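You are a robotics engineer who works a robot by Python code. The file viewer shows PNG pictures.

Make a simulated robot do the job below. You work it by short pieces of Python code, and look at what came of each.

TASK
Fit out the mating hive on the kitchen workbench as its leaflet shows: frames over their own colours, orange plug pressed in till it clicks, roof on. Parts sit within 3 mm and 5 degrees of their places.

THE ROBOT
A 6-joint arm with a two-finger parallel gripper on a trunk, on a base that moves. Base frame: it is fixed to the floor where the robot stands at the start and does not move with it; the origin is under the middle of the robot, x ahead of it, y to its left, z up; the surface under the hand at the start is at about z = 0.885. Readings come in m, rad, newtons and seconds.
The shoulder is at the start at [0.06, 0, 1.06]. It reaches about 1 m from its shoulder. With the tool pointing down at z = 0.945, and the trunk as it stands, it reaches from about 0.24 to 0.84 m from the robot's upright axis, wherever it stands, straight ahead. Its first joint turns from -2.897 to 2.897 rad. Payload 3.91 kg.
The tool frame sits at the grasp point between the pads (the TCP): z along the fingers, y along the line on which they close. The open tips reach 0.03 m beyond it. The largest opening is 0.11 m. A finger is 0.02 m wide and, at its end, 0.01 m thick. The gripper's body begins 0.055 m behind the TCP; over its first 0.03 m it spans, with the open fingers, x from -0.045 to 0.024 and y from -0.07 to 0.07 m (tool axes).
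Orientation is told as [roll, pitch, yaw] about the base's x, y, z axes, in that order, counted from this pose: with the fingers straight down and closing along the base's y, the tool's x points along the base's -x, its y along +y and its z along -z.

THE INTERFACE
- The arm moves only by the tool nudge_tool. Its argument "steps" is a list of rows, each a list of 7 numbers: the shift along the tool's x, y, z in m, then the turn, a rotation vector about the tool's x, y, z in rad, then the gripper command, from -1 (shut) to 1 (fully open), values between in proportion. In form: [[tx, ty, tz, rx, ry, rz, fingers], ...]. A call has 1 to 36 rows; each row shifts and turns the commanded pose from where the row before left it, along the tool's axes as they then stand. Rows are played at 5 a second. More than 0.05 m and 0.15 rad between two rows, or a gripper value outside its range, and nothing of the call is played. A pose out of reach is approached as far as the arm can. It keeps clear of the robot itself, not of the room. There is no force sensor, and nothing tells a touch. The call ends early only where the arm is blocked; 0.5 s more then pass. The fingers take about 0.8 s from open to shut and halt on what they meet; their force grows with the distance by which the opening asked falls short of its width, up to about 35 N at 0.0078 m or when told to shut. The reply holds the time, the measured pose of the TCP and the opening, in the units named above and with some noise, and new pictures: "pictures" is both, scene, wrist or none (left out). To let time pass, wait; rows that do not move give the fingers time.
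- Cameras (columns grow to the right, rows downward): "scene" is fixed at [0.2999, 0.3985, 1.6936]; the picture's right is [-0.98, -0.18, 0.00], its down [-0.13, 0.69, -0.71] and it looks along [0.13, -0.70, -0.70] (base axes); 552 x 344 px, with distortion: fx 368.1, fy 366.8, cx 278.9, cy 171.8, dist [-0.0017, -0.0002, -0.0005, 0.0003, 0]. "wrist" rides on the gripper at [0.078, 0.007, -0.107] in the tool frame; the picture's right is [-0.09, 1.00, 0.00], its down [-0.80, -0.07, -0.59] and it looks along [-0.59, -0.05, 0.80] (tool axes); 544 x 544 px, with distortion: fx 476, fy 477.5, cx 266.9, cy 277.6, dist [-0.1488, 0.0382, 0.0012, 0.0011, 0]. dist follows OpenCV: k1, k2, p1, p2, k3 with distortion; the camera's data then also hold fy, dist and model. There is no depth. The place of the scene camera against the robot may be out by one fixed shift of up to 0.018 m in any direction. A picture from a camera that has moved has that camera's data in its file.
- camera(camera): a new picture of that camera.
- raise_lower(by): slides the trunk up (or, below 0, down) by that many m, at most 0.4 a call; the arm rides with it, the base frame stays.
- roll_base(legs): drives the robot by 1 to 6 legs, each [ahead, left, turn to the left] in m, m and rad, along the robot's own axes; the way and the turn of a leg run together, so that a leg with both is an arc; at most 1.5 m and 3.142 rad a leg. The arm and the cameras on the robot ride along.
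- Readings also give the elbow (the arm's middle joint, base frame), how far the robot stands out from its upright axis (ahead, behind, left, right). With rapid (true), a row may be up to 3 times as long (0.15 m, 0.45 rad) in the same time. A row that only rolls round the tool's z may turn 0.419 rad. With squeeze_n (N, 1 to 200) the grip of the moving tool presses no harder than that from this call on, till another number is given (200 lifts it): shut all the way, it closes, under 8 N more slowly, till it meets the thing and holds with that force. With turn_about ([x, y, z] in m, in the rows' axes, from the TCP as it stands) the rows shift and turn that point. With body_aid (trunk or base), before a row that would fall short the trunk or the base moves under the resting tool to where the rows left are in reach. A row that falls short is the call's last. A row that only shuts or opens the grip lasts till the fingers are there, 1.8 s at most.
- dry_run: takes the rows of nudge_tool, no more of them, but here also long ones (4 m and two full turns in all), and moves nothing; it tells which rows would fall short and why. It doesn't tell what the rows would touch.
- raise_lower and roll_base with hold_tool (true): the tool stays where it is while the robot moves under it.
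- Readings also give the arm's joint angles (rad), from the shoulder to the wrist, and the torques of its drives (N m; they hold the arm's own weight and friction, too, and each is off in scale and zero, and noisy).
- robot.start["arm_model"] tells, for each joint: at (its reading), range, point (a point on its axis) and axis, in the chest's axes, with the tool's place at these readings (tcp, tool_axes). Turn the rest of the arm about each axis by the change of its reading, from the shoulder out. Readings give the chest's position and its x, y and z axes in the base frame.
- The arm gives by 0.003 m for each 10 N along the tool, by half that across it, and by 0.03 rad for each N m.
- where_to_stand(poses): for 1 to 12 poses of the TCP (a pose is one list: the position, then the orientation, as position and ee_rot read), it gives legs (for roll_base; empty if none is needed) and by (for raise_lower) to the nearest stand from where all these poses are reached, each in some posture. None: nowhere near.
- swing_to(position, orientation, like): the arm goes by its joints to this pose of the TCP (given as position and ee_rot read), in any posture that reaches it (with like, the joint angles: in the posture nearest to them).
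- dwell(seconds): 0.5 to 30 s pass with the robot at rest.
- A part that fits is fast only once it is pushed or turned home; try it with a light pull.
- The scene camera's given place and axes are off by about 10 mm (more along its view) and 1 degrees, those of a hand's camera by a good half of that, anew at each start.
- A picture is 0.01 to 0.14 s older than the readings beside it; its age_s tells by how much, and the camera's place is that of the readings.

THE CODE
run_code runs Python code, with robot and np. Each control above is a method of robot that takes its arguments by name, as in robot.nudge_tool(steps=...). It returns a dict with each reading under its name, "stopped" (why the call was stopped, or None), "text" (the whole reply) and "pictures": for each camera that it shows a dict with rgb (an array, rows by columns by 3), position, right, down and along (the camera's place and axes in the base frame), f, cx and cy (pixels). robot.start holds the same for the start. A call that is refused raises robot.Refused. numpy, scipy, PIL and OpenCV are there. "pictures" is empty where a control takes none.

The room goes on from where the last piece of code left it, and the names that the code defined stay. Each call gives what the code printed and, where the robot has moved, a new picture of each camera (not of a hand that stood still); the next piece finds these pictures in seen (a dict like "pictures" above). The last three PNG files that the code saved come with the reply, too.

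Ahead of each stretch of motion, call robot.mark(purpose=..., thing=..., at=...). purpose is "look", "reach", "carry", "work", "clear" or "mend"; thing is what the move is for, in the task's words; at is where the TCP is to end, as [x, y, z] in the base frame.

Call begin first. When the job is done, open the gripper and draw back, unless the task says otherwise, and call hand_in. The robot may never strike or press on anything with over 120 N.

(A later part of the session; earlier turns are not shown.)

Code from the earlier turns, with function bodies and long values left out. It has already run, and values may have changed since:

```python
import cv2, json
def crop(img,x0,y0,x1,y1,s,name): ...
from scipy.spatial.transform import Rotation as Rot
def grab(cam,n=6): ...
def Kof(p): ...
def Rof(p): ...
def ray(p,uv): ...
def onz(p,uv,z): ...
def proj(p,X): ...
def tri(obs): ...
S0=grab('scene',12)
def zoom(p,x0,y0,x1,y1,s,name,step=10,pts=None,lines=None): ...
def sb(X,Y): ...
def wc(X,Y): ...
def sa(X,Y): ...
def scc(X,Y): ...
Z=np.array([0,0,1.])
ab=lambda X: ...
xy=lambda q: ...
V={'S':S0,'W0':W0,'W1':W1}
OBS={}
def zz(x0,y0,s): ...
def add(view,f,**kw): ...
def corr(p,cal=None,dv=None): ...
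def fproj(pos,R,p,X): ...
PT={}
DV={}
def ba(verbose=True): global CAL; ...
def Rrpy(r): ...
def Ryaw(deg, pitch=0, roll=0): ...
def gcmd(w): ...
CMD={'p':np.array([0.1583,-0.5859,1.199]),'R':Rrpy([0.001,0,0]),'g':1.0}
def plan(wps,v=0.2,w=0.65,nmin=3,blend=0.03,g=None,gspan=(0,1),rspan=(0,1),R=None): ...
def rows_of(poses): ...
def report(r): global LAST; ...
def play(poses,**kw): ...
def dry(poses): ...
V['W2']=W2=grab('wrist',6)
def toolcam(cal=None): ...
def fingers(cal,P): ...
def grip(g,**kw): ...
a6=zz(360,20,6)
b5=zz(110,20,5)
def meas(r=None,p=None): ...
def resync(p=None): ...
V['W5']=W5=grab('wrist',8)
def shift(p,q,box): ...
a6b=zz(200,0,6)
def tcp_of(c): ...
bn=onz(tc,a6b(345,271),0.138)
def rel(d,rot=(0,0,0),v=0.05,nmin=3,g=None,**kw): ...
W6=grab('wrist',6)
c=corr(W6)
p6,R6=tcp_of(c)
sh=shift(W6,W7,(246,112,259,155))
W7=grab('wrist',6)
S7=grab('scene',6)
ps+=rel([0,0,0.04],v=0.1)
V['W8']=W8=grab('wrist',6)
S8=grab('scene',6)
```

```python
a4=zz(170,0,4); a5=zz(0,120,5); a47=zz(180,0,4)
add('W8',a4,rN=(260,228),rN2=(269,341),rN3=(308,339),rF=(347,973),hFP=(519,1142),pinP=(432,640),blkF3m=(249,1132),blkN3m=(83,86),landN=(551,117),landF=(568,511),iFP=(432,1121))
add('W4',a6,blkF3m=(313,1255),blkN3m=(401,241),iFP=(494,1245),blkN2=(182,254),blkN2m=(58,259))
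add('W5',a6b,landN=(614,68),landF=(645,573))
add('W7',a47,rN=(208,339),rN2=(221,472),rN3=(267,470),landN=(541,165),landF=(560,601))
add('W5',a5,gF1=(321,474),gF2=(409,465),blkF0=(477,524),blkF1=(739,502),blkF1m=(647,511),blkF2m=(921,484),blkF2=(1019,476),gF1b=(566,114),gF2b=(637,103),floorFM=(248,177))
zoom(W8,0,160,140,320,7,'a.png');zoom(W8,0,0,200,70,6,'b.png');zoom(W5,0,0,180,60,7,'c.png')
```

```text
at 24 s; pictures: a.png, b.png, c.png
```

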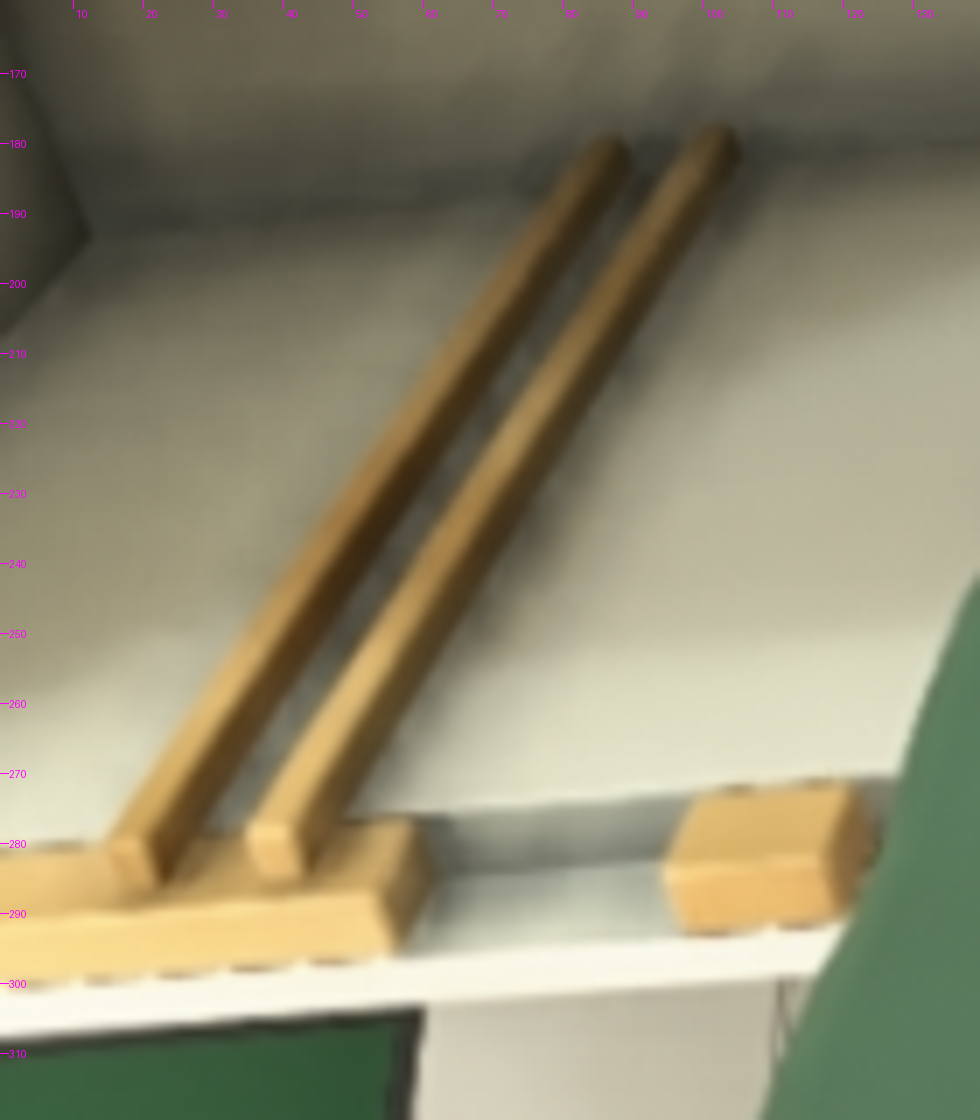

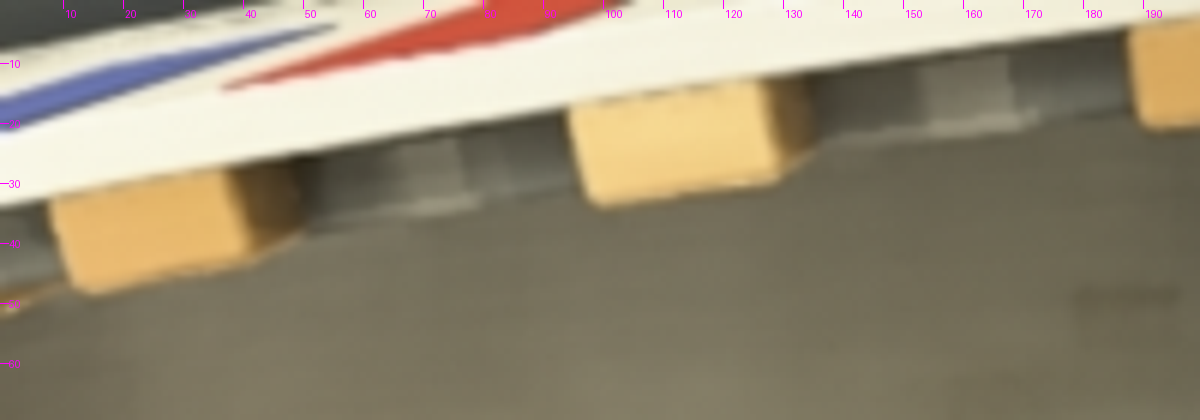

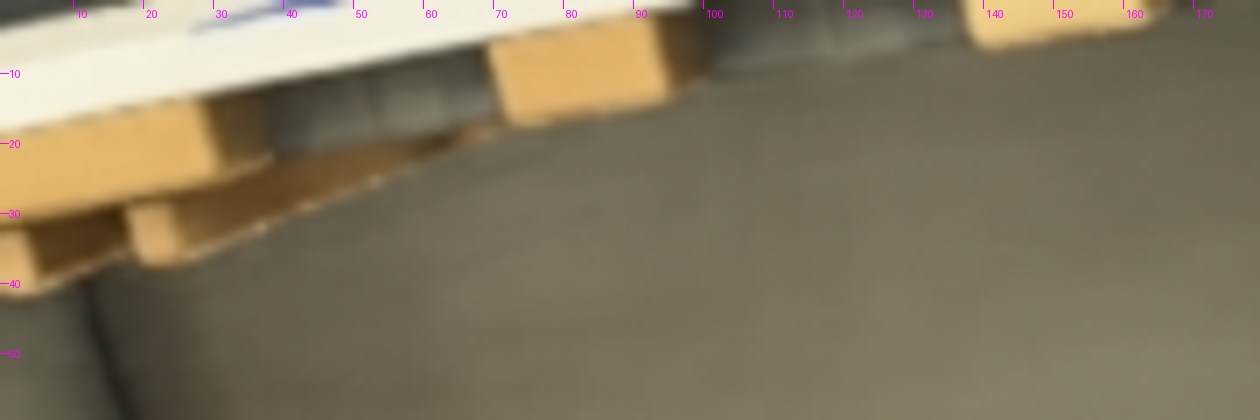

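```python
a7=zz(0,160,7); b6=zz(0,0,6); c7=zz(0,0,7)
add('W8',a7,gF1=(134,862),gF2=(275,849),blkF0=(397,955),blkF1=(843,924),blkF1m=(687,936),gF1b=(604,135),gF2b=(713,123),floorFM=(91,236))
add('W8',b6,blkN1m=(76,296),blkN1=(253,263),blkN2m=(592,208),blkN2=(780,183))
add('W5',c7,blkN0=(220,177),blkN1m=(508,126),blkN1=(671,98),blkN2m=(979,50),gN1=(38,294))
add('W4',b5,blkN0=(823,247),gN1=(681,300))
add('W4',wc,blkN1m=(748,161),blkN1=(797,157))
add('W3',zz(140,0,2.6),rail_p=(246,146),drail=(712,105))
ba(False)
for k in PT:
    if set(OBS[k])&{'W4','W5','W8'} or k[:2]=='dv': print(k,ab(PT[k]))
c5=corr(W5,dv=DV['W5']);c8=corr(W8,dv=DV['W8']);c2=corr(W2,dv=DV['W2'])
zg=PT['gF1'][2]
print('gN',ab(onz(c5,[c7(27,230),c7(38,294),c7(128,205),c7(143,265),c7(183,260)],zg)))
print('gF',ab(onz(c8,[a7(110,840),a7(140,836),a7(160,882),a7(247,824),a7(268,878),a7(290,820)],zg)))
print('divider top',ab(onz(c2,[wc(1060,614),wc(1087,613),wc(1124,2),wc(1158,2),wc(1090,330),wc(1122,330)],PT['dv_top_m'][2])))
```

```text
CAL [-0.0011  0.0009  0.0086  0.0006  0.0021  0.0052 -0.0019  0.0158  0.      0.0064 -0.0099  0.0019] 
sd  [0.0019 0.0018 0.0012 0.0004 0.0007 0.0008 0.0034 0.0031 0.0026 0.0031 0.0036 0.0025]
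S rms 0.29 dv [ 0.  0. -0. -0. -0.  0.] [('ex_top_p', [0.4, -1.6])]
W0 rms 0.26 dv [-0.0005 -0.     -0.0003  0.0003 -0.0003  0.    ] [('dvhole', [1.1, 0.3])]
W1 rms 0.37 dv [ 0.0006  0.0002  0.0006 -0.0001  0.0002  0.0005] [('rail_m', [1.8, -0.9])]
W2 rms 0.30 dv [-0.0001 -0.0002 -0.0002 -0.0004  0.0001 -0.0005] []
W3 rms 0.19 dv [ 0.0001 -0.0003 -0.0002  0.0003  0.0001 -0.0001] []
W4 rms 0.09 dv [-0.0014  0.      0.0001  0.0002 -0.001  -0.    ] []
W5 rms 0.16 dv [ 0.0003 -0.0002  0.0005  0.0002  0.0002 -0.0001] []
W7 rms 0.15 dv [-0.     -0.0002 -0.0002 -0.      0.0008 -0.0002] []
W8 rms 0.13 dv [ 0.0002  0.0003 -0.0004 -0.0004 -0.0001  0.0004] []
dv_top_p [ 0.5139 -0.3503  1.0106]
dv_top_m [ 0.515  -0.4586  1.0113]
dv_bot_p [ 0.5108 -0.3504  0.895 ]
dvhole [ 0.5116 -0.4048  0.9931]
pin_p [ 0.5492 -0.1049  0.9111]
cov1 [ 0.6149 -0.098   0.9099]
hNP [0.3907 0.3006 1.0305]
hFP [0.5221 0.2997 1.0295]
pinP [0.4567 0.2949 1.0299]
yel1 [0.3902 0.2474 0.975 ]
yel2 [0.39   0.2676 0.9758]
yel3 [0.3904 0.2682 1.0271]
yel4 [0.3905 0.2476 1.0251]
hNM [0.3883 0.0889 1.0303]
hFM [0.5204 0.0872 1.0287]
pinM [0.4569 0.0918 1.0241]
hbNM [0.3883 0.0904 0.9003]
dog [ 0.4083 -0.0347  0.8793]
hbNP [0.3906 0.301  0.8993]
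blu1 [0.3894 0.1787 0.9746]
blu2 [0.3895 0.1989 0.9765]
rN [0.4152 0.2825 1.0265]
rN2 [0.4257 0.2821 1.0267]
rN3 [0.4258 0.2858 1.027 ]
leafP [0.6158 0.3508 0.8863]
blkF2 [0.517  0.2455 1.0297]
blkF1 [0.5168 0.2109 1.0292]
blkF2m [0.5174 0.2332 1.0284]
rF [0.4976 0.2815 1.0267]
blkF3m [0.5171 0.2673 1.0295]
blkN3m [0.4006 0.2686 1.0282]
landN [0.4266 0.3189 0.9027]
landF [0.4872 0.318  0.908 ]
iFP [0.5174 0.2895 1.0299]
blkN2 [0.4006 0.2464 1.029 ]
blkN2m [0.4004 0.2342 1.028 ]
gF1 [0.5078 0.158  1.0265]
gF2 [0.5078 0.1697 1.0267]
blkF0 [0.5148 0.178  1.031 ]
blkF1m [0.5167 0.1992 1.0292]
gF1b [0.5083 0.1552 0.9023]
gF2b [0.5057 0.17   0.9092]
floorFM [0.5079 0.1012 0.9121]
blkN1m [0.4    0.1997 1.028 ]
blkN1 [0.4001 0.2119 1.0279]
blkN0 [0.3995 0.1778 1.0283]
gN1 [0.4048 0.1602 1.0264]
gN [[0.4005 0.161  1.0265]
 [0.405  0.1601 1.0265]
 [0.4003 0.1693 1.0265]
 [0.4045 0.169  1.0265]
 [0.4047 0.1721 1.0265]]
gF [[0.5056 0.157  1.0265]
 [0.5055 0.1595 1.0265]
 [0.5097 0.1593 1.0265]
 [0.5054 0.1682 1.0265]
 [0.5103 0.1679 1.0265]
 [0.5054 0.1716 1.0265]]
divider top [[ 0.5124 -0.4584  1.0113]
 [ 0.5177 -0.4586  1.0113]
 [ 0.5116 -0.352   1.0113]
 [ 0.5167 -0.3521  1.0113]
 [ 0.5113 -0.402   1.0113]
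 [ 0.5168 -0.4023  1.0113]]
at 24 s; pictures: none, as the robot has not moved
```

```python
CMD['R']=Rot.from_rotvec(xy([-0.004,-0.001,-0.002])).as_matrix()@CMD['R']
tgt=[0.5146,-0.4045,1.075]
robot.mark(purpose='reach',thing='brown divider (leaflet step 3)',at=xy(tgt).tolist())
ps=plan([[0.47,0.1,1.13],[0.51,-0.33,1.13],tgt],v=0.22,R=Ryaw(-89.55),rspan=(0.05,0.9),blend=0.08,g=gcmd(0.035))
dry(ps)
r=play(ps)
V['W9']=W9=grab('wrist',6);S9=grab('scene',8)
pts=[proj(corr(W9),PT[k]) for k in ('dv_top_p','dv_top_m','drail','rail_p','rail_m','plug')]
zoom(W9,0,0,544,380,2.4,'a.png',20,pts=pts);zoom(S9,140,190,300,344,7,'b.png')
```

```text
20 every row is in reach
t 28.6 stopped None tcp(ab) [ 0.5144 -0.4038  1.0749] err mm [-0.2149  0.7252 -0.1   ] rot err [ 0.002   0.002  -0.0015] w 0.0351
  q [0.81, 0.49, 0.0, 1.47, 0.0, 1.183, 1.204] tau [0.89, -17.09, 1.0, -8.61, -1.06, 0.01, -0.13] trunk [-0.475, 0.065]
at 29 s; pictures: scene, wrist, a.png, b.png
```

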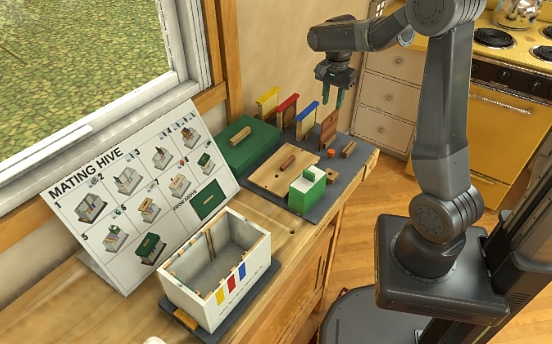

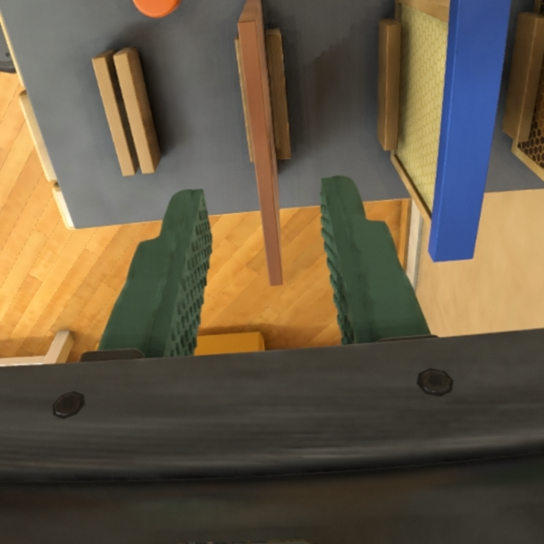

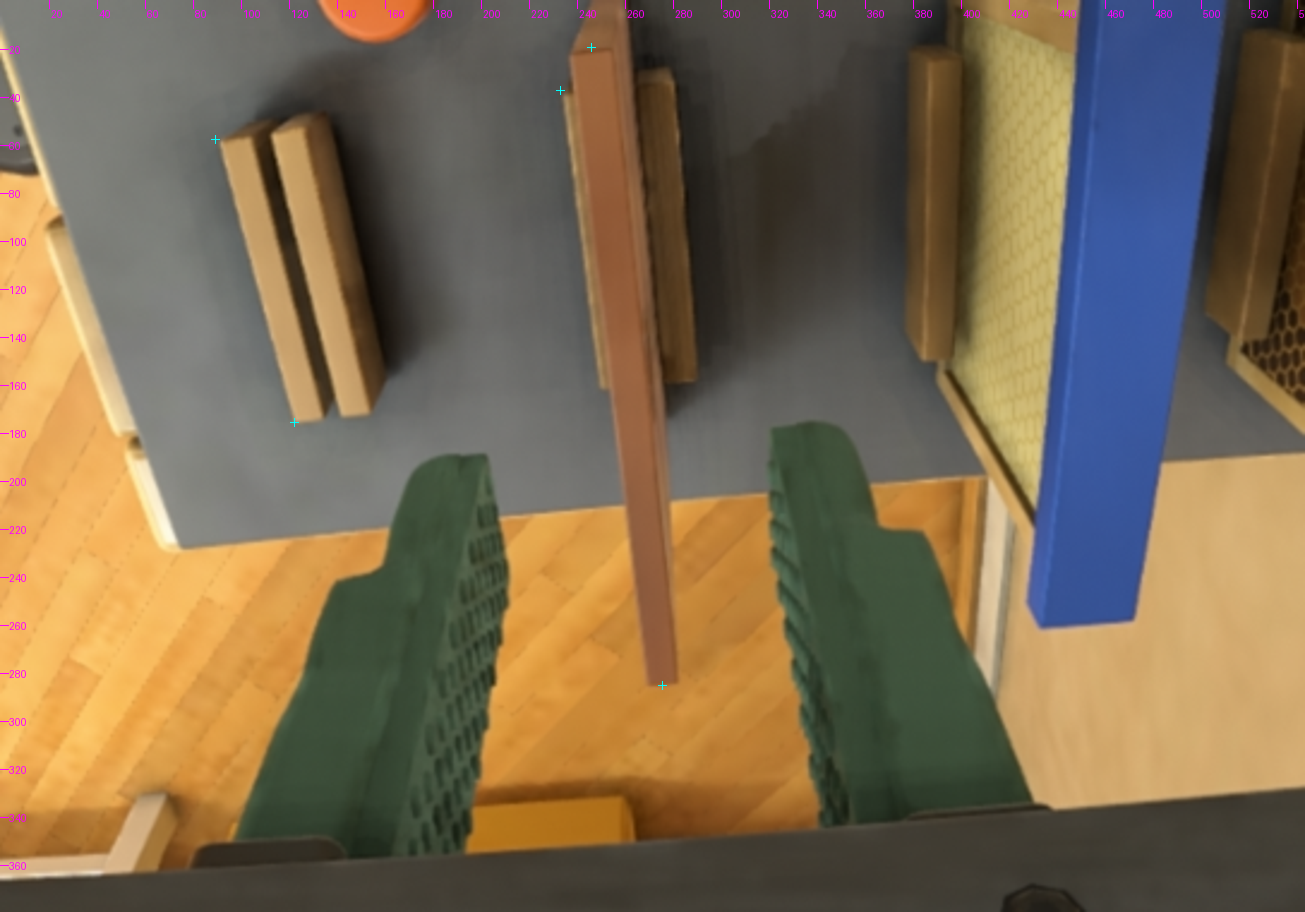

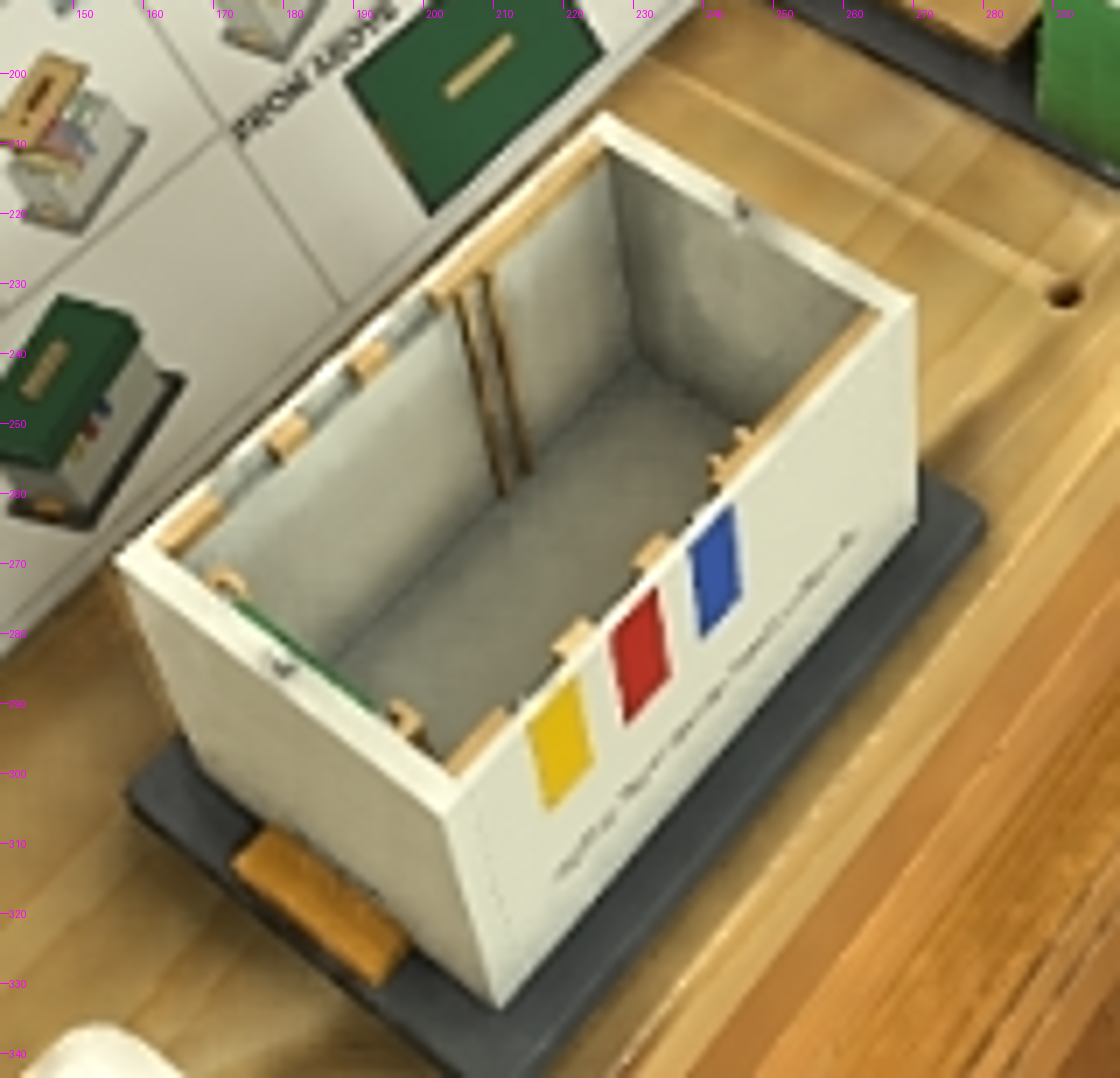

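```python
add('W9',wc,dv_top_p=(591,50),dv_top_m=(662,685),rail_p=(220,142),rail_m=(296,423),mat2=(181,547),bl_m1=(1041,629),bl_m2=(1135,620),drail=(564,95))
add('W1',wc,bl_m1=(430,733),bl_m2=(420,766),bl_p1=(747,811))
add('S',zz(300,95,11),bl_m1=(209,78),bl_m2=(160,60))
add('S',sb,bl_p1=(598,293))
tgt=[0.5146,-0.4048,1.015]
robot.mark(purpose='reach',thing='brown divider (leaflet step 3)',at=xy(tgt).tolist())
ps=plan([tgt],v=0.09,g=gcmd(0.026))
ps.append((ps[-1][0],ps[-1][1],-1.0))
r=play(ps)
V['W10']=W10=grab('wrist',6)
zoom(W10,170,0,350,300,4,'a.png')
```

```text
t 30.8 stopped None tcp(ab) [ 0.5143 -0.4047  1.0139] err mm [-0.3185  0.0875 -1.1   ] rot err [-0.002   0.004  -0.0045] w 0.0052
  q [0.812, 0.569, 0.0, 1.543, -0.003, 1.028, 1.204] tau [0.29, -18.74, 1.15, -7.22, -1.04, -0.01, -0.06] trunk [-0.475, 0.065]
at 31 s; pictures: scene, wrist, a.png
```

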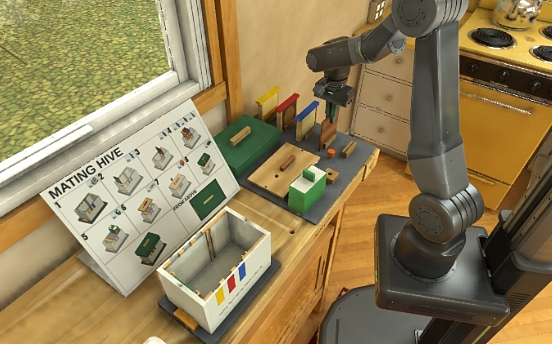

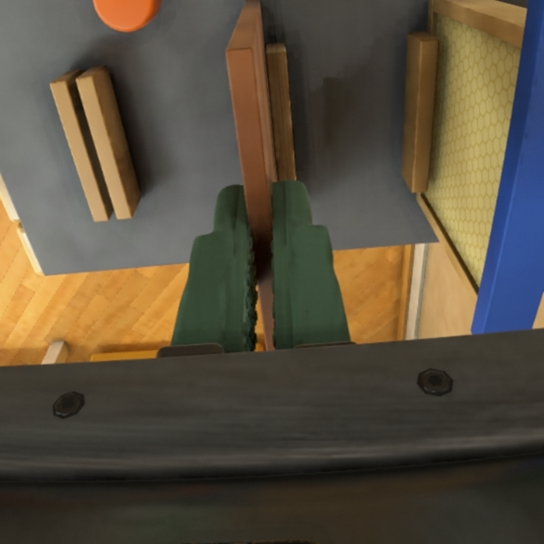

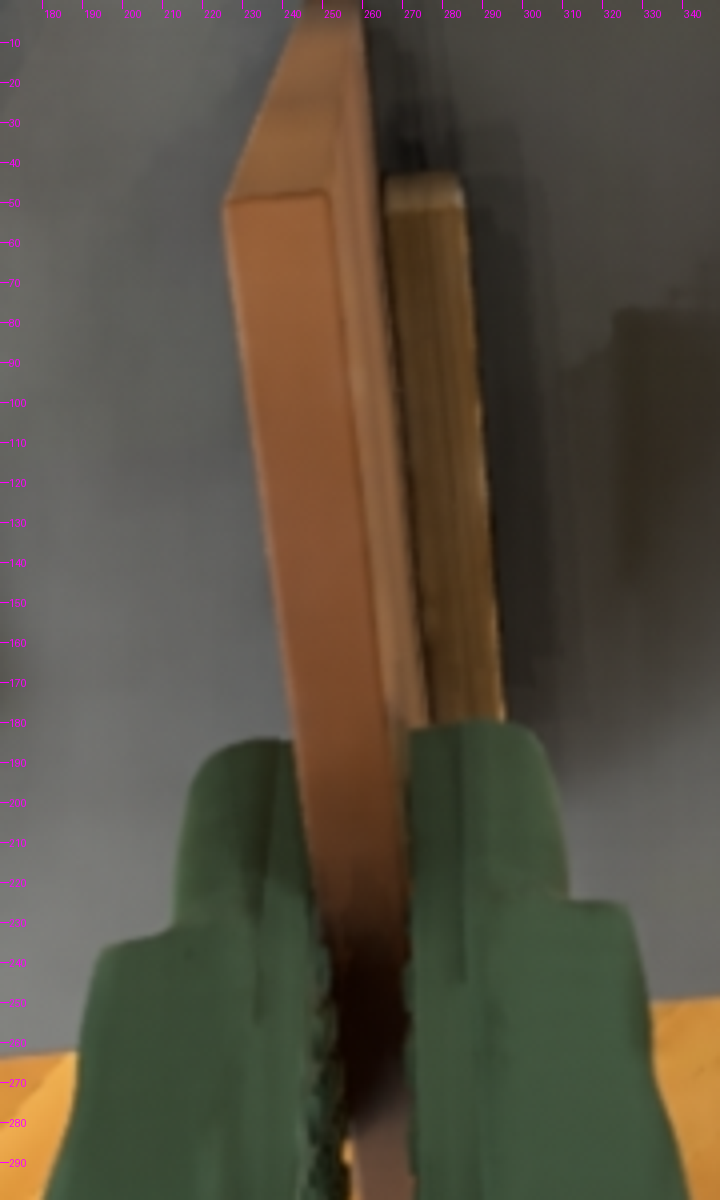

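```python
add('W10',a4,dv_top_p=(277,194))
add('W10',lambda x,y:(x,y),rail_p=(50.5,83),rail_m=(94.5,220.5),mat2=(44,274.5))
ba(False)
tc=toolcam();p10,R10=tcp_of(corr(W10,dv=DV['W10']))
for k in('dv_top_p','dv_top_m','dv_bot_p'): print(k,ab(PT[k]),R10.T@(PT[k]-p10))
dvc=R10.T@((PT['dv_top_p']+PT['dv_top_m'])/2-p10); dvz=R10.T@(-Z); print(dvc,dvz)
for k in ('bl_m1','bl_m2','bl_p1','gN1','gF1','gF2','hNP','hFP','hNM','hFM','blkN0','blkF0'): print(k,ab(PT[k]))
HY=-0.55
tgt=[0.4551+dvc[0],0.1643,1.163]
robot.mark(purpose='carry',thing='brown divider (leaflet step 3)',at=xy(tgt).tolist())
ps=plan([[0.5146,-0.4048,1.15],[0.49,-0.25,1.19],[tgt[0],tgt[1],1.19],tgt],v=0.21,R=Ryaw(HY),rspan=(0.17,0.88),blend=0.06)
dry(ps)
r=play(ps)
V['W11']=W11=grab('wrist',6);S11=grab('scene',6)
HP=[k for k in PT if k[:3] in('blk','hNP','hFP','hNM','hFM','pin') and ab(PT[k])[1]>0 or k in('gN1','gF1','gF2','rN','rN2','rN3','rF','iFP')]
zoom(W11,0,0,544,380,2.4,'a.png',20,pts=[proj(corr(W11),PT[k]) for k in HP]);zoom(S11,170,190,280,290,9,'b.png')
```

```text
CAL [ 0.     -0.0002  0.009   0.0007  0.0022  0.0051 -0.0017  0.0175 -0.0004  0.0049 -0.0096  0.0027] 
sd  [0.0017 0.0015 0.0011 0.0004 0.0006 0.0008 0.0031 0.0028 0.0024 0.0029 0.0033 0.0024]
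S rms 0.30 dv [-0.  0. -0. -0. -0.  0.] [('ex_top_p', [0.3, -1.5])]
W0 rms 0.24 dv [-0.0003  0.0001 -0.0004  0.0003 -0.0002 -0.0002] [('dvhole', [1.0, 0.4])]
W1 rms 0.46 dv [ 0.0006  0.0004  0.0007 -0.0002  0.0002  0.0002] [('rail_m', [2.1, -0.9]), ('bl_m1', [0.8, -1.3])]
W2 rms 0.28 dv [-0.0005 -0.0002 -0.0006 -0.0007 -0.0002 -0.0008] []
W3 rms 0.29 dv [-0.0002 -0.0001 -0.0004  0.0001 -0.0002 -0.0003] []
W4 rms 0.09 dv [-0.0014 -0.0001  0.0002  0.0003 -0.0009 -0.    ] []
W5 rms 0.16 dv [ 0.0003 -0.0002  0.0005  0.0002  0.0002 -0.0001] []
W7 rms 0.15 dv [-0.     -0.0002 -0.0002 -0.0001  0.0008 -0.0002] []
W8 rms 0.13 dv [ 0.0002  0.0003 -0.0004 -0.0004 -0.0001  0.0004] []
W9 rms 0.28 dv [ 0.0004  0.0004 -0.0001  0.0001  0.0001  0.0008] []
W10 rms 0.33 dv [ 0.0001 -0.0002  0.0005  0.0003  0.0005  0.0001] []
dv_top_p [ 0.5137 -0.3506  1.0101] [ 0.0543 -0.0003  0.0057]
dv_top_m [ 0.5147 -0.459   1.0109] [-0.054  -0.      0.0049]
dv_bot_p [ 0.5106 -0.3509  0.8943] [ 0.0541 -0.0031  0.1216]
[ 0.0002 -0.0002  0.0053] [-0.0003  0.0028  1.    ]
bl_m1 [ 0.5905 -0.4638  0.9957]
bl_m2 [ 0.6099 -0.4639  0.9946]
bl_p1 [ 0.5901 -0.3437  0.9942]
gN1 [0.4045 0.1603 1.0267]
gF1 [0.5074 0.158  1.0266]
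gF2 [0.5074 0.1697 1.0268]
hNP [0.3905 0.3006 1.0307]
hFP [0.5218 0.2996 1.0296]
hNM [0.388  0.089  1.0305]
hFM [0.5203 0.0871 1.0285]
blkN0 [0.3992 0.1779 1.0286]
blkF0 [0.5145 0.178  1.0311]
20 every row is in reach
t 36.0 stopped None tcp(ab) [0.4549 0.165  1.1638] err mm [-0.3065  0.7145  0.8   ] rot err [-0.     -0.001  -0.0019] w 0.0052
  q [-0.436, 0.445, 0.0, 1.269, -0.002, 1.428, 0.899] tau [-0.1, -18.28, 1.21, -9.19, -1.3, -0.1, -0.02] trunk [-0.475, 0.065]
at 36 s; pictures: scene, wrist, a.png, b.png
```

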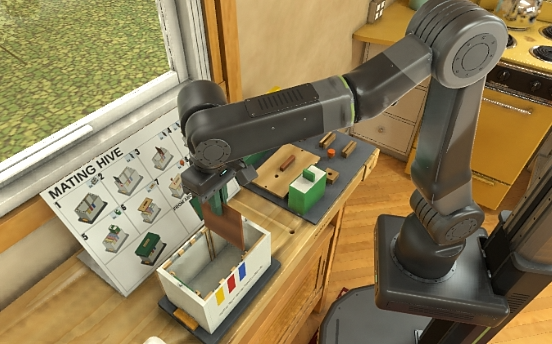

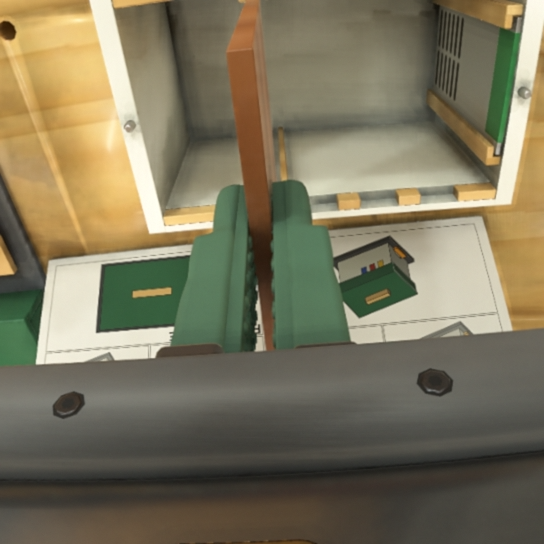

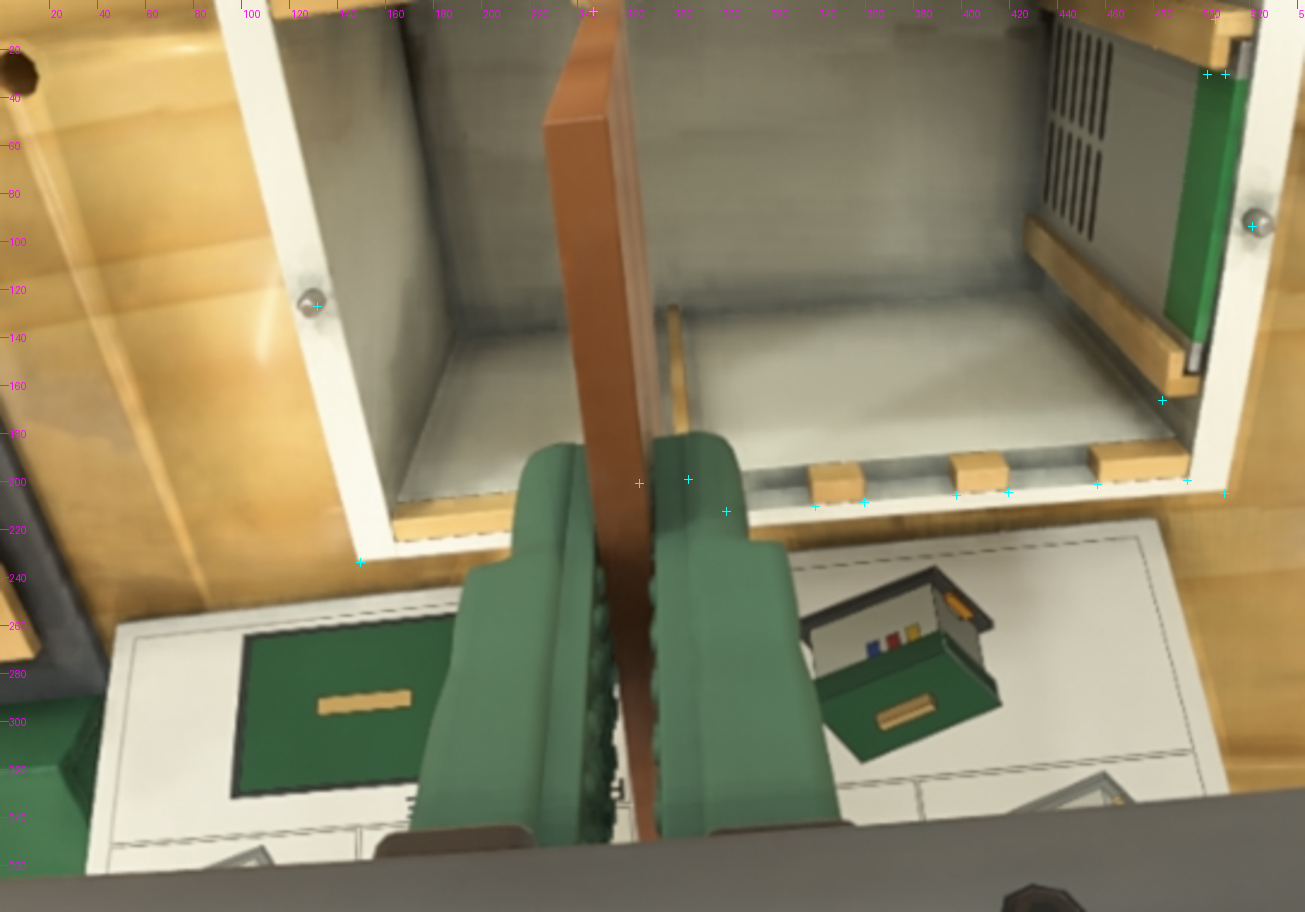

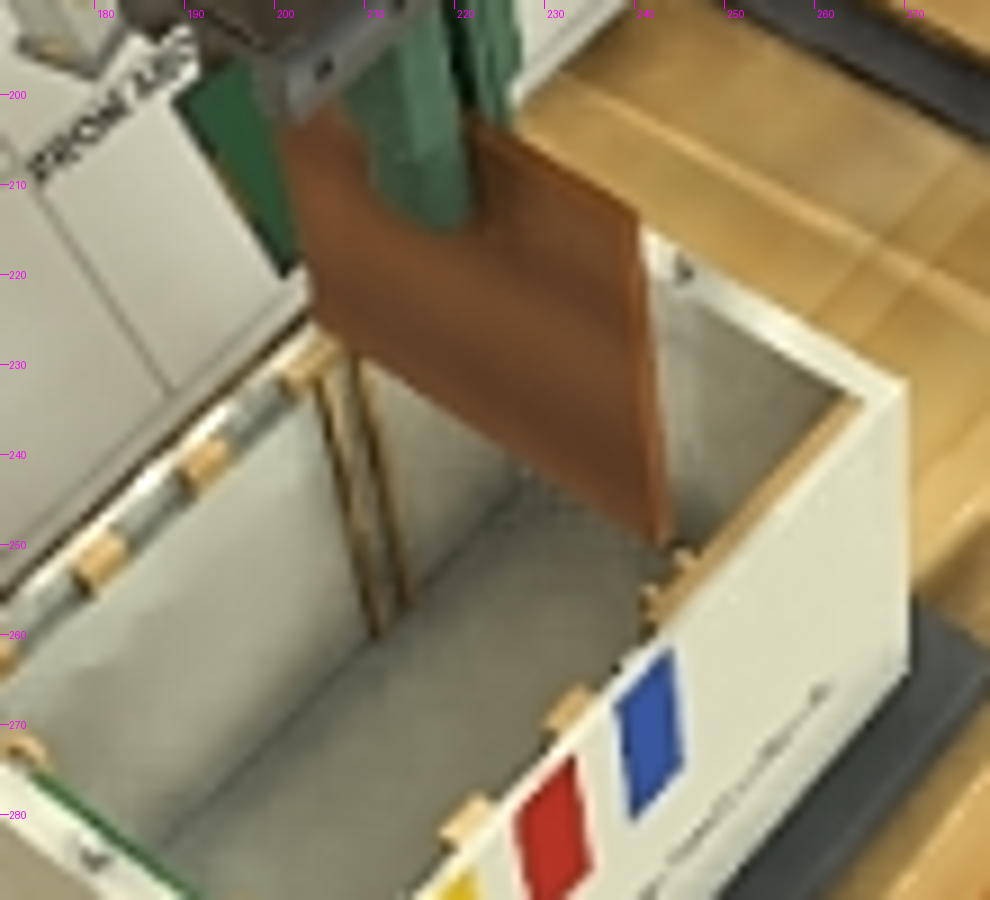

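```python
zoom(W11,80,0,280,250,5,'a.png');zoom(W11,320,0,544,220,5,'b.png')
print(shift(W10,W11,(228,35,255,70)))
```

```text
Traceback (most recent call last):
  File "code28", line 3, in <module>
    print(shift(W10,W11,(228,35,255,70)))
          ~~~~~^^^^^^^^^^^^^^^^^^^^^^^^^
  File "code18", line 6, in shift
    M=np.eye(2,3,dtype=np.float32); _,M=cv2.findTransformECC(g(p),g(q),M,cv2.MOTION_TRANSLATION); return M[:,2]
                                        ~~~~~~~~~~~~~~~~~~~~^^^^^^^^^^^^^^^^^^^^^^^^^^^^^^^^^^^^
cv2.error: OpenCV(4.12.0) /io/opencv/modules/video/src/ecc.cpp:589: error: (-7:Iterations do not converge) The algorithm stopped before its convergence. The correlation is going to be minimized. Images may be uncorrelated or non-overlapped in function 'findTransformECC'
at 36 s; pictures: a.png, b.png
```

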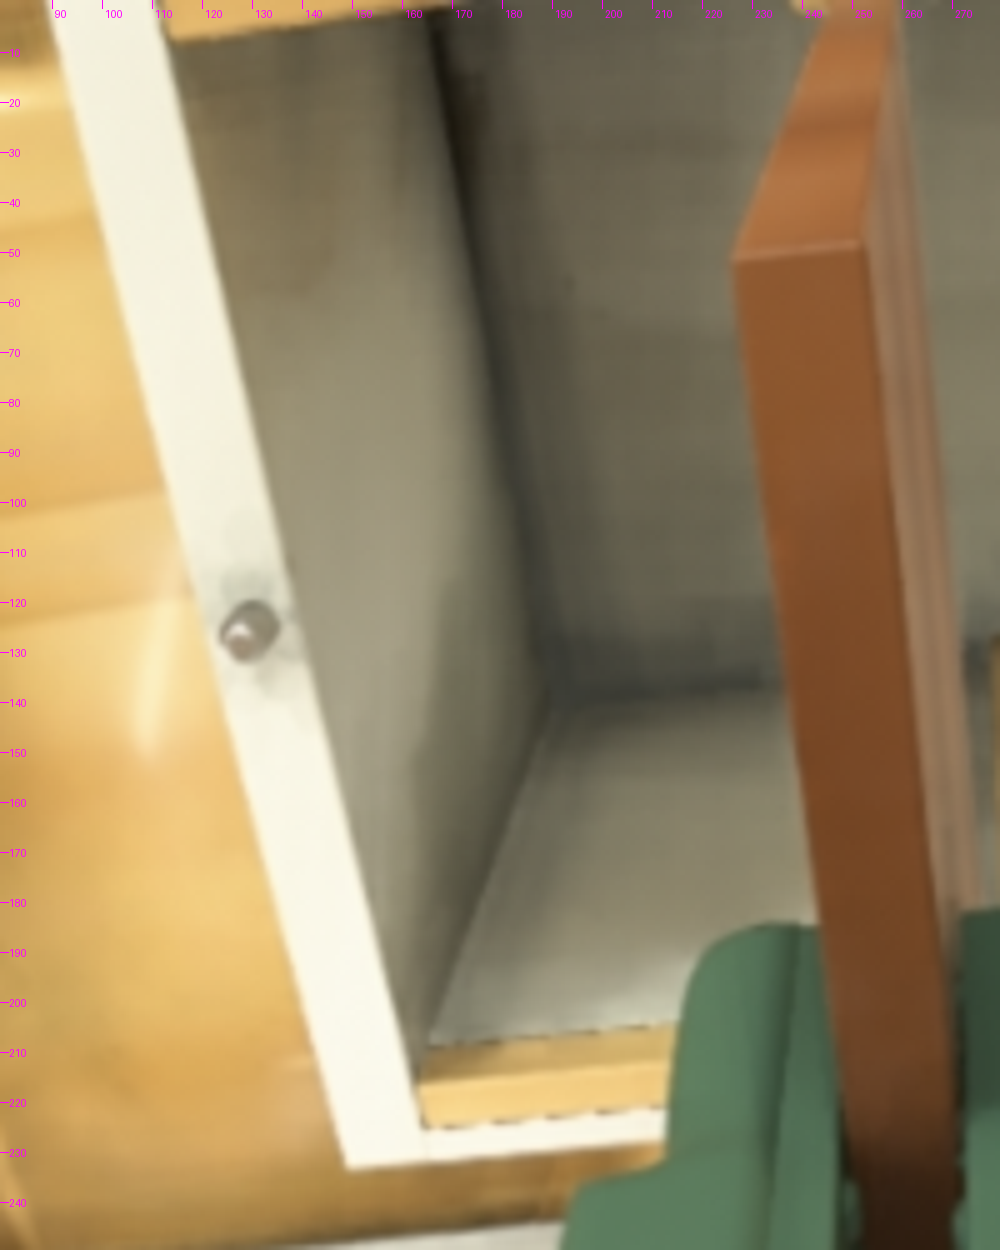

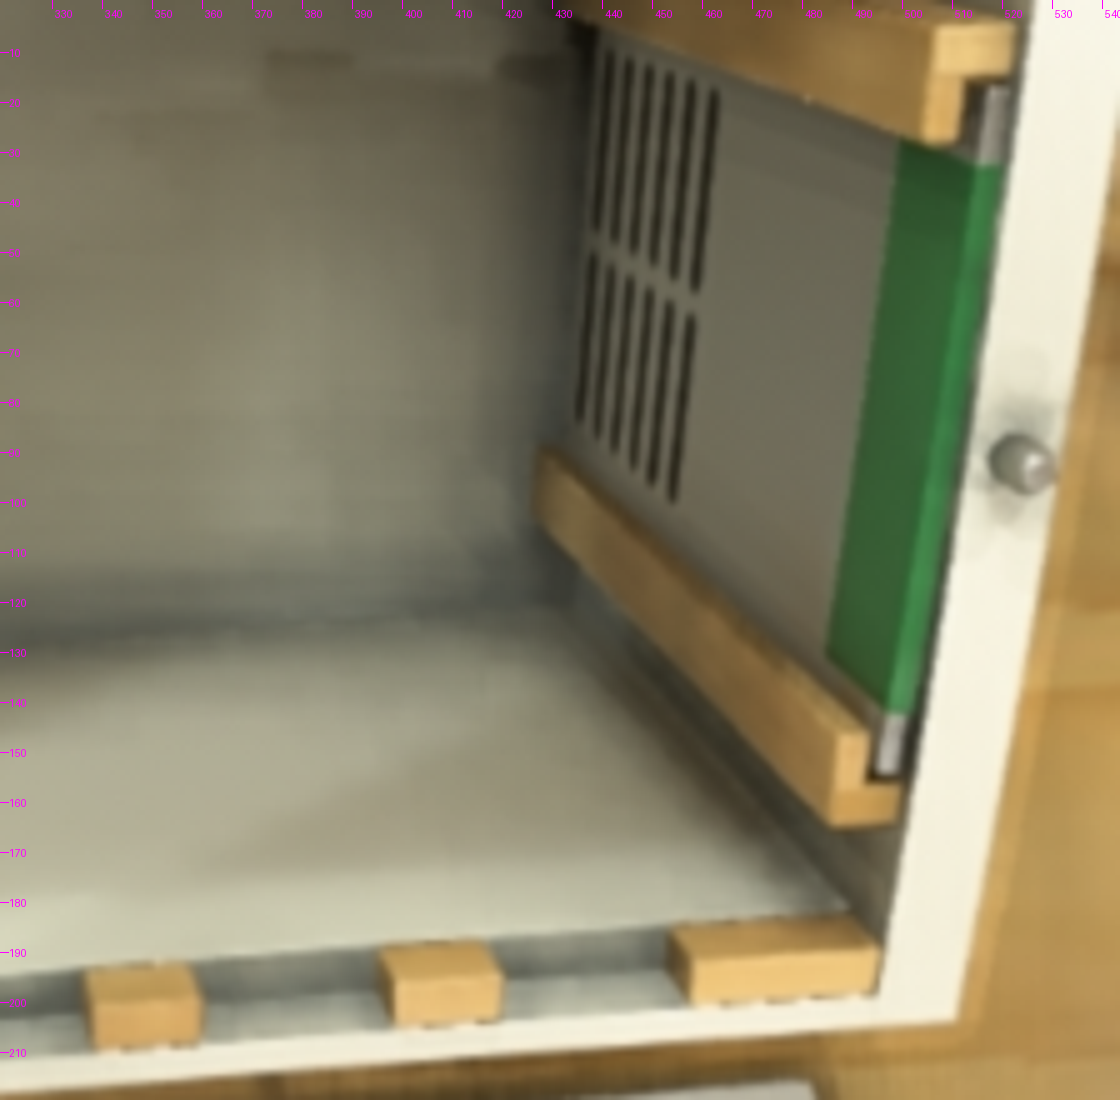

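```python
def shift(p,q,box):
    x0,y0,x1,y1=box;g=lambda t:cv2.cvtColor(t['rgb'],cv2.COLOR_RGB2GRAY)[y0:y1,x0:x1].astype(np.float32)
    M=np.eye(2,3,dtype=np.float32)
    try: _,M=cv2.findTransformECC(g(p),g(q),M,cv2.MOTION_TRANSLATION); return M[:,2]
    except cv2.error: return np.array([99.,99.])
zoom(np.hstack([W10['rgb'][0:80,215:275],W11['rgb'][0:80,215:275]]),0,0,120,80,11,'a.png',5)
a5b=zz(80,0,5);b5b=zz(320,0,5)
add('W11',a5b,hFM=(346,1169),iFM=(424,1129),iNMb=(172,42),floorFM=(553,700))
add('W4',b5,iFM=(340,1134),iNMb=(168,312))
add('W11',b5b,hFP=(957,1019),iFP=(879,994),blkF3m=(695,1004),blkF2=(501,1020),blkF2m=(394,1026),blkF1=(201,1044),blkF1m=(94,1049),rF=(832,826),rN=(935,28),rN2=(923,143),rN3=(955,145),pinP=(1014,460))
add('W11',wc,leafM=(117,624),leafP=(1156,518),dog=(16,73))
OBS['pinM'].pop('S')
add('W11',a5b,pinM=(255,625)); add('W4',b5,pinM=(221,746))
ba(False)
c11=corr(W11,dv=DV['W11']);p11,R11=tcp_of(c11);print('tcp',ab(p11),ab(R11[:,2]),ab(R11[:,0]))
for k in ('gN1','gF1','gF2','hNP','hFP','hNM','hFM','iFM','iFP','iNMb','blkN0','blkN1','blkN2','blkN3m','pinM','pinP'): print(k,ab(PT[k]))
zr=np.mean([PT[k][2] for k in('hFP','hFM','iFP','iFM')])
print('far inner edge',ab(onz(c11,[a5b(418,1084),a5b(665,1062),b5b(88,997),b5b(200,990),b5b(690,960),b5b(876,950)],zr)))
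print('near inner edge',ab(onz(c11,[a5b(172,42),a5b(420,7)],zr)))
N=p11+R11@[0.0543,-0.0002,0.1225];F=p11+R11@[-0.054,0,0.1225];print('bottom',ab(N),ab(F))
s9=zz(170,190,9)
zoom(S11,170,190,280,290,9,'b.png',pts=proj(corr(S0),[N,F,p11+R11@[0.0543,-0.0002,0.0055],PT['gN1'],PT['gF1'],PT['gF2']]))
```

```text
CAL [-0.     -0.0007  0.0097  0.0008  0.0023  0.0052 -0.0013  0.0177 -0.0002  0.0048 -0.0093  0.0034] 
sd  [0.0017 0.0015 0.0011 0.0004 0.0006 0.0008 0.003  0.0028 0.0024 0.0028 0.0032 0.0024]
S rms 0.30 dv [-0.  0. -0. -0. -0.  0.] [('ex_top_p', [0.3, -1.5])]
W0 rms 0.24 dv [-0.0004  0.0001 -0.0003  0.0003 -0.0003 -0.0002] [('dvhole', [1.0, 0.4])]
W1 rms 0.46 dv [ 0.0006  0.0005  0.0008 -0.0003  0.0002  0.0002] [('rail_m', [2.1, -0.9]), ('bl_m1', [0.8, -1.3])]
W2 rms 0.28 dv [-0.0005 -0.0002 -0.0006 -0.0007 -0.0002 -0.0008] []
W3 rms 0.29 dv [-0.0001 -0.0001 -0.0004  0.0001 -0.0002 -0.0002] []
W4 rms 0.16 dv [-0.0028 -0.      0.0007  0.0002 -0.0003  0.0001] []
W5 rms 0.19 dv [-0.     -0.      0.0005  0.0001  0.0002  0.0001] []
W7 rms 0.17 dv [ 0.     -0.0001 -0.0002 -0.0002  0.0008 -0.0001] []
W8 rms 0.14 dv [ 0.0004  0.0005 -0.0006 -0.0005 -0.0002  0.0006] []
W9 rms 0.28 dv [ 0.0004  0.0004 -0.0001  0.      0.0001  0.0008] []
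W10 rms 0.33 dv [ 0.0001 -0.0002  0.0006  0.0003  0.0005  0.0001] []
W11 rms 0.18 dv [ 0.0005 -0.0007 -0.0004  0.0006 -0.0004 -0.0005] []
tcp [0.4563 0.1632 1.1634] [ 0.0013 -0.0035 -1.    ] [-0.9999  0.0111 -0.0013]
gN1 [0.4043 0.1604 1.0272]
gF1 [0.5073 0.1577 1.0266]
gF2 [0.5073 0.1694 1.0268]
hNP [0.3903 0.3004 1.0315]
hFP [0.5211 0.2995 1.0306]
hNM [0.3878 0.0894 1.0315]
hFM [0.5189 0.0877 1.0307]
iFM [0.515  0.0978 1.0302]
iFP [0.5168 0.2893 1.0307]
iNMb [0.3983 0.0987 1.027 ]
blkN0 [0.399  0.178  1.0291]
blkN1 [0.3997 0.212  1.0286]
blkN2 [0.4002 0.2464 1.0296]
blkN3m [0.4003 0.2687 1.0288]
pinM [0.4541 0.0936 1.0295]
pinP [0.4562 0.2947 1.0307]
far inner edge [[0.5088 0.0987 1.0305]
 [0.5094 0.1275 1.0305]
 [0.5088 0.1979 1.0305]
 [0.5092 0.2105 1.0305]
 [0.5107 0.2663 1.0305]
 [0.5112 0.2881 1.0305]]
near inner edge [[0.3981 0.0999 1.0305]
 [0.3986 0.1233 1.0305]]
bottom [0.4022 0.1632 1.0408] [0.5104 0.1622 1.041 ]
at 36 s; pictures: a.png, b.png
```

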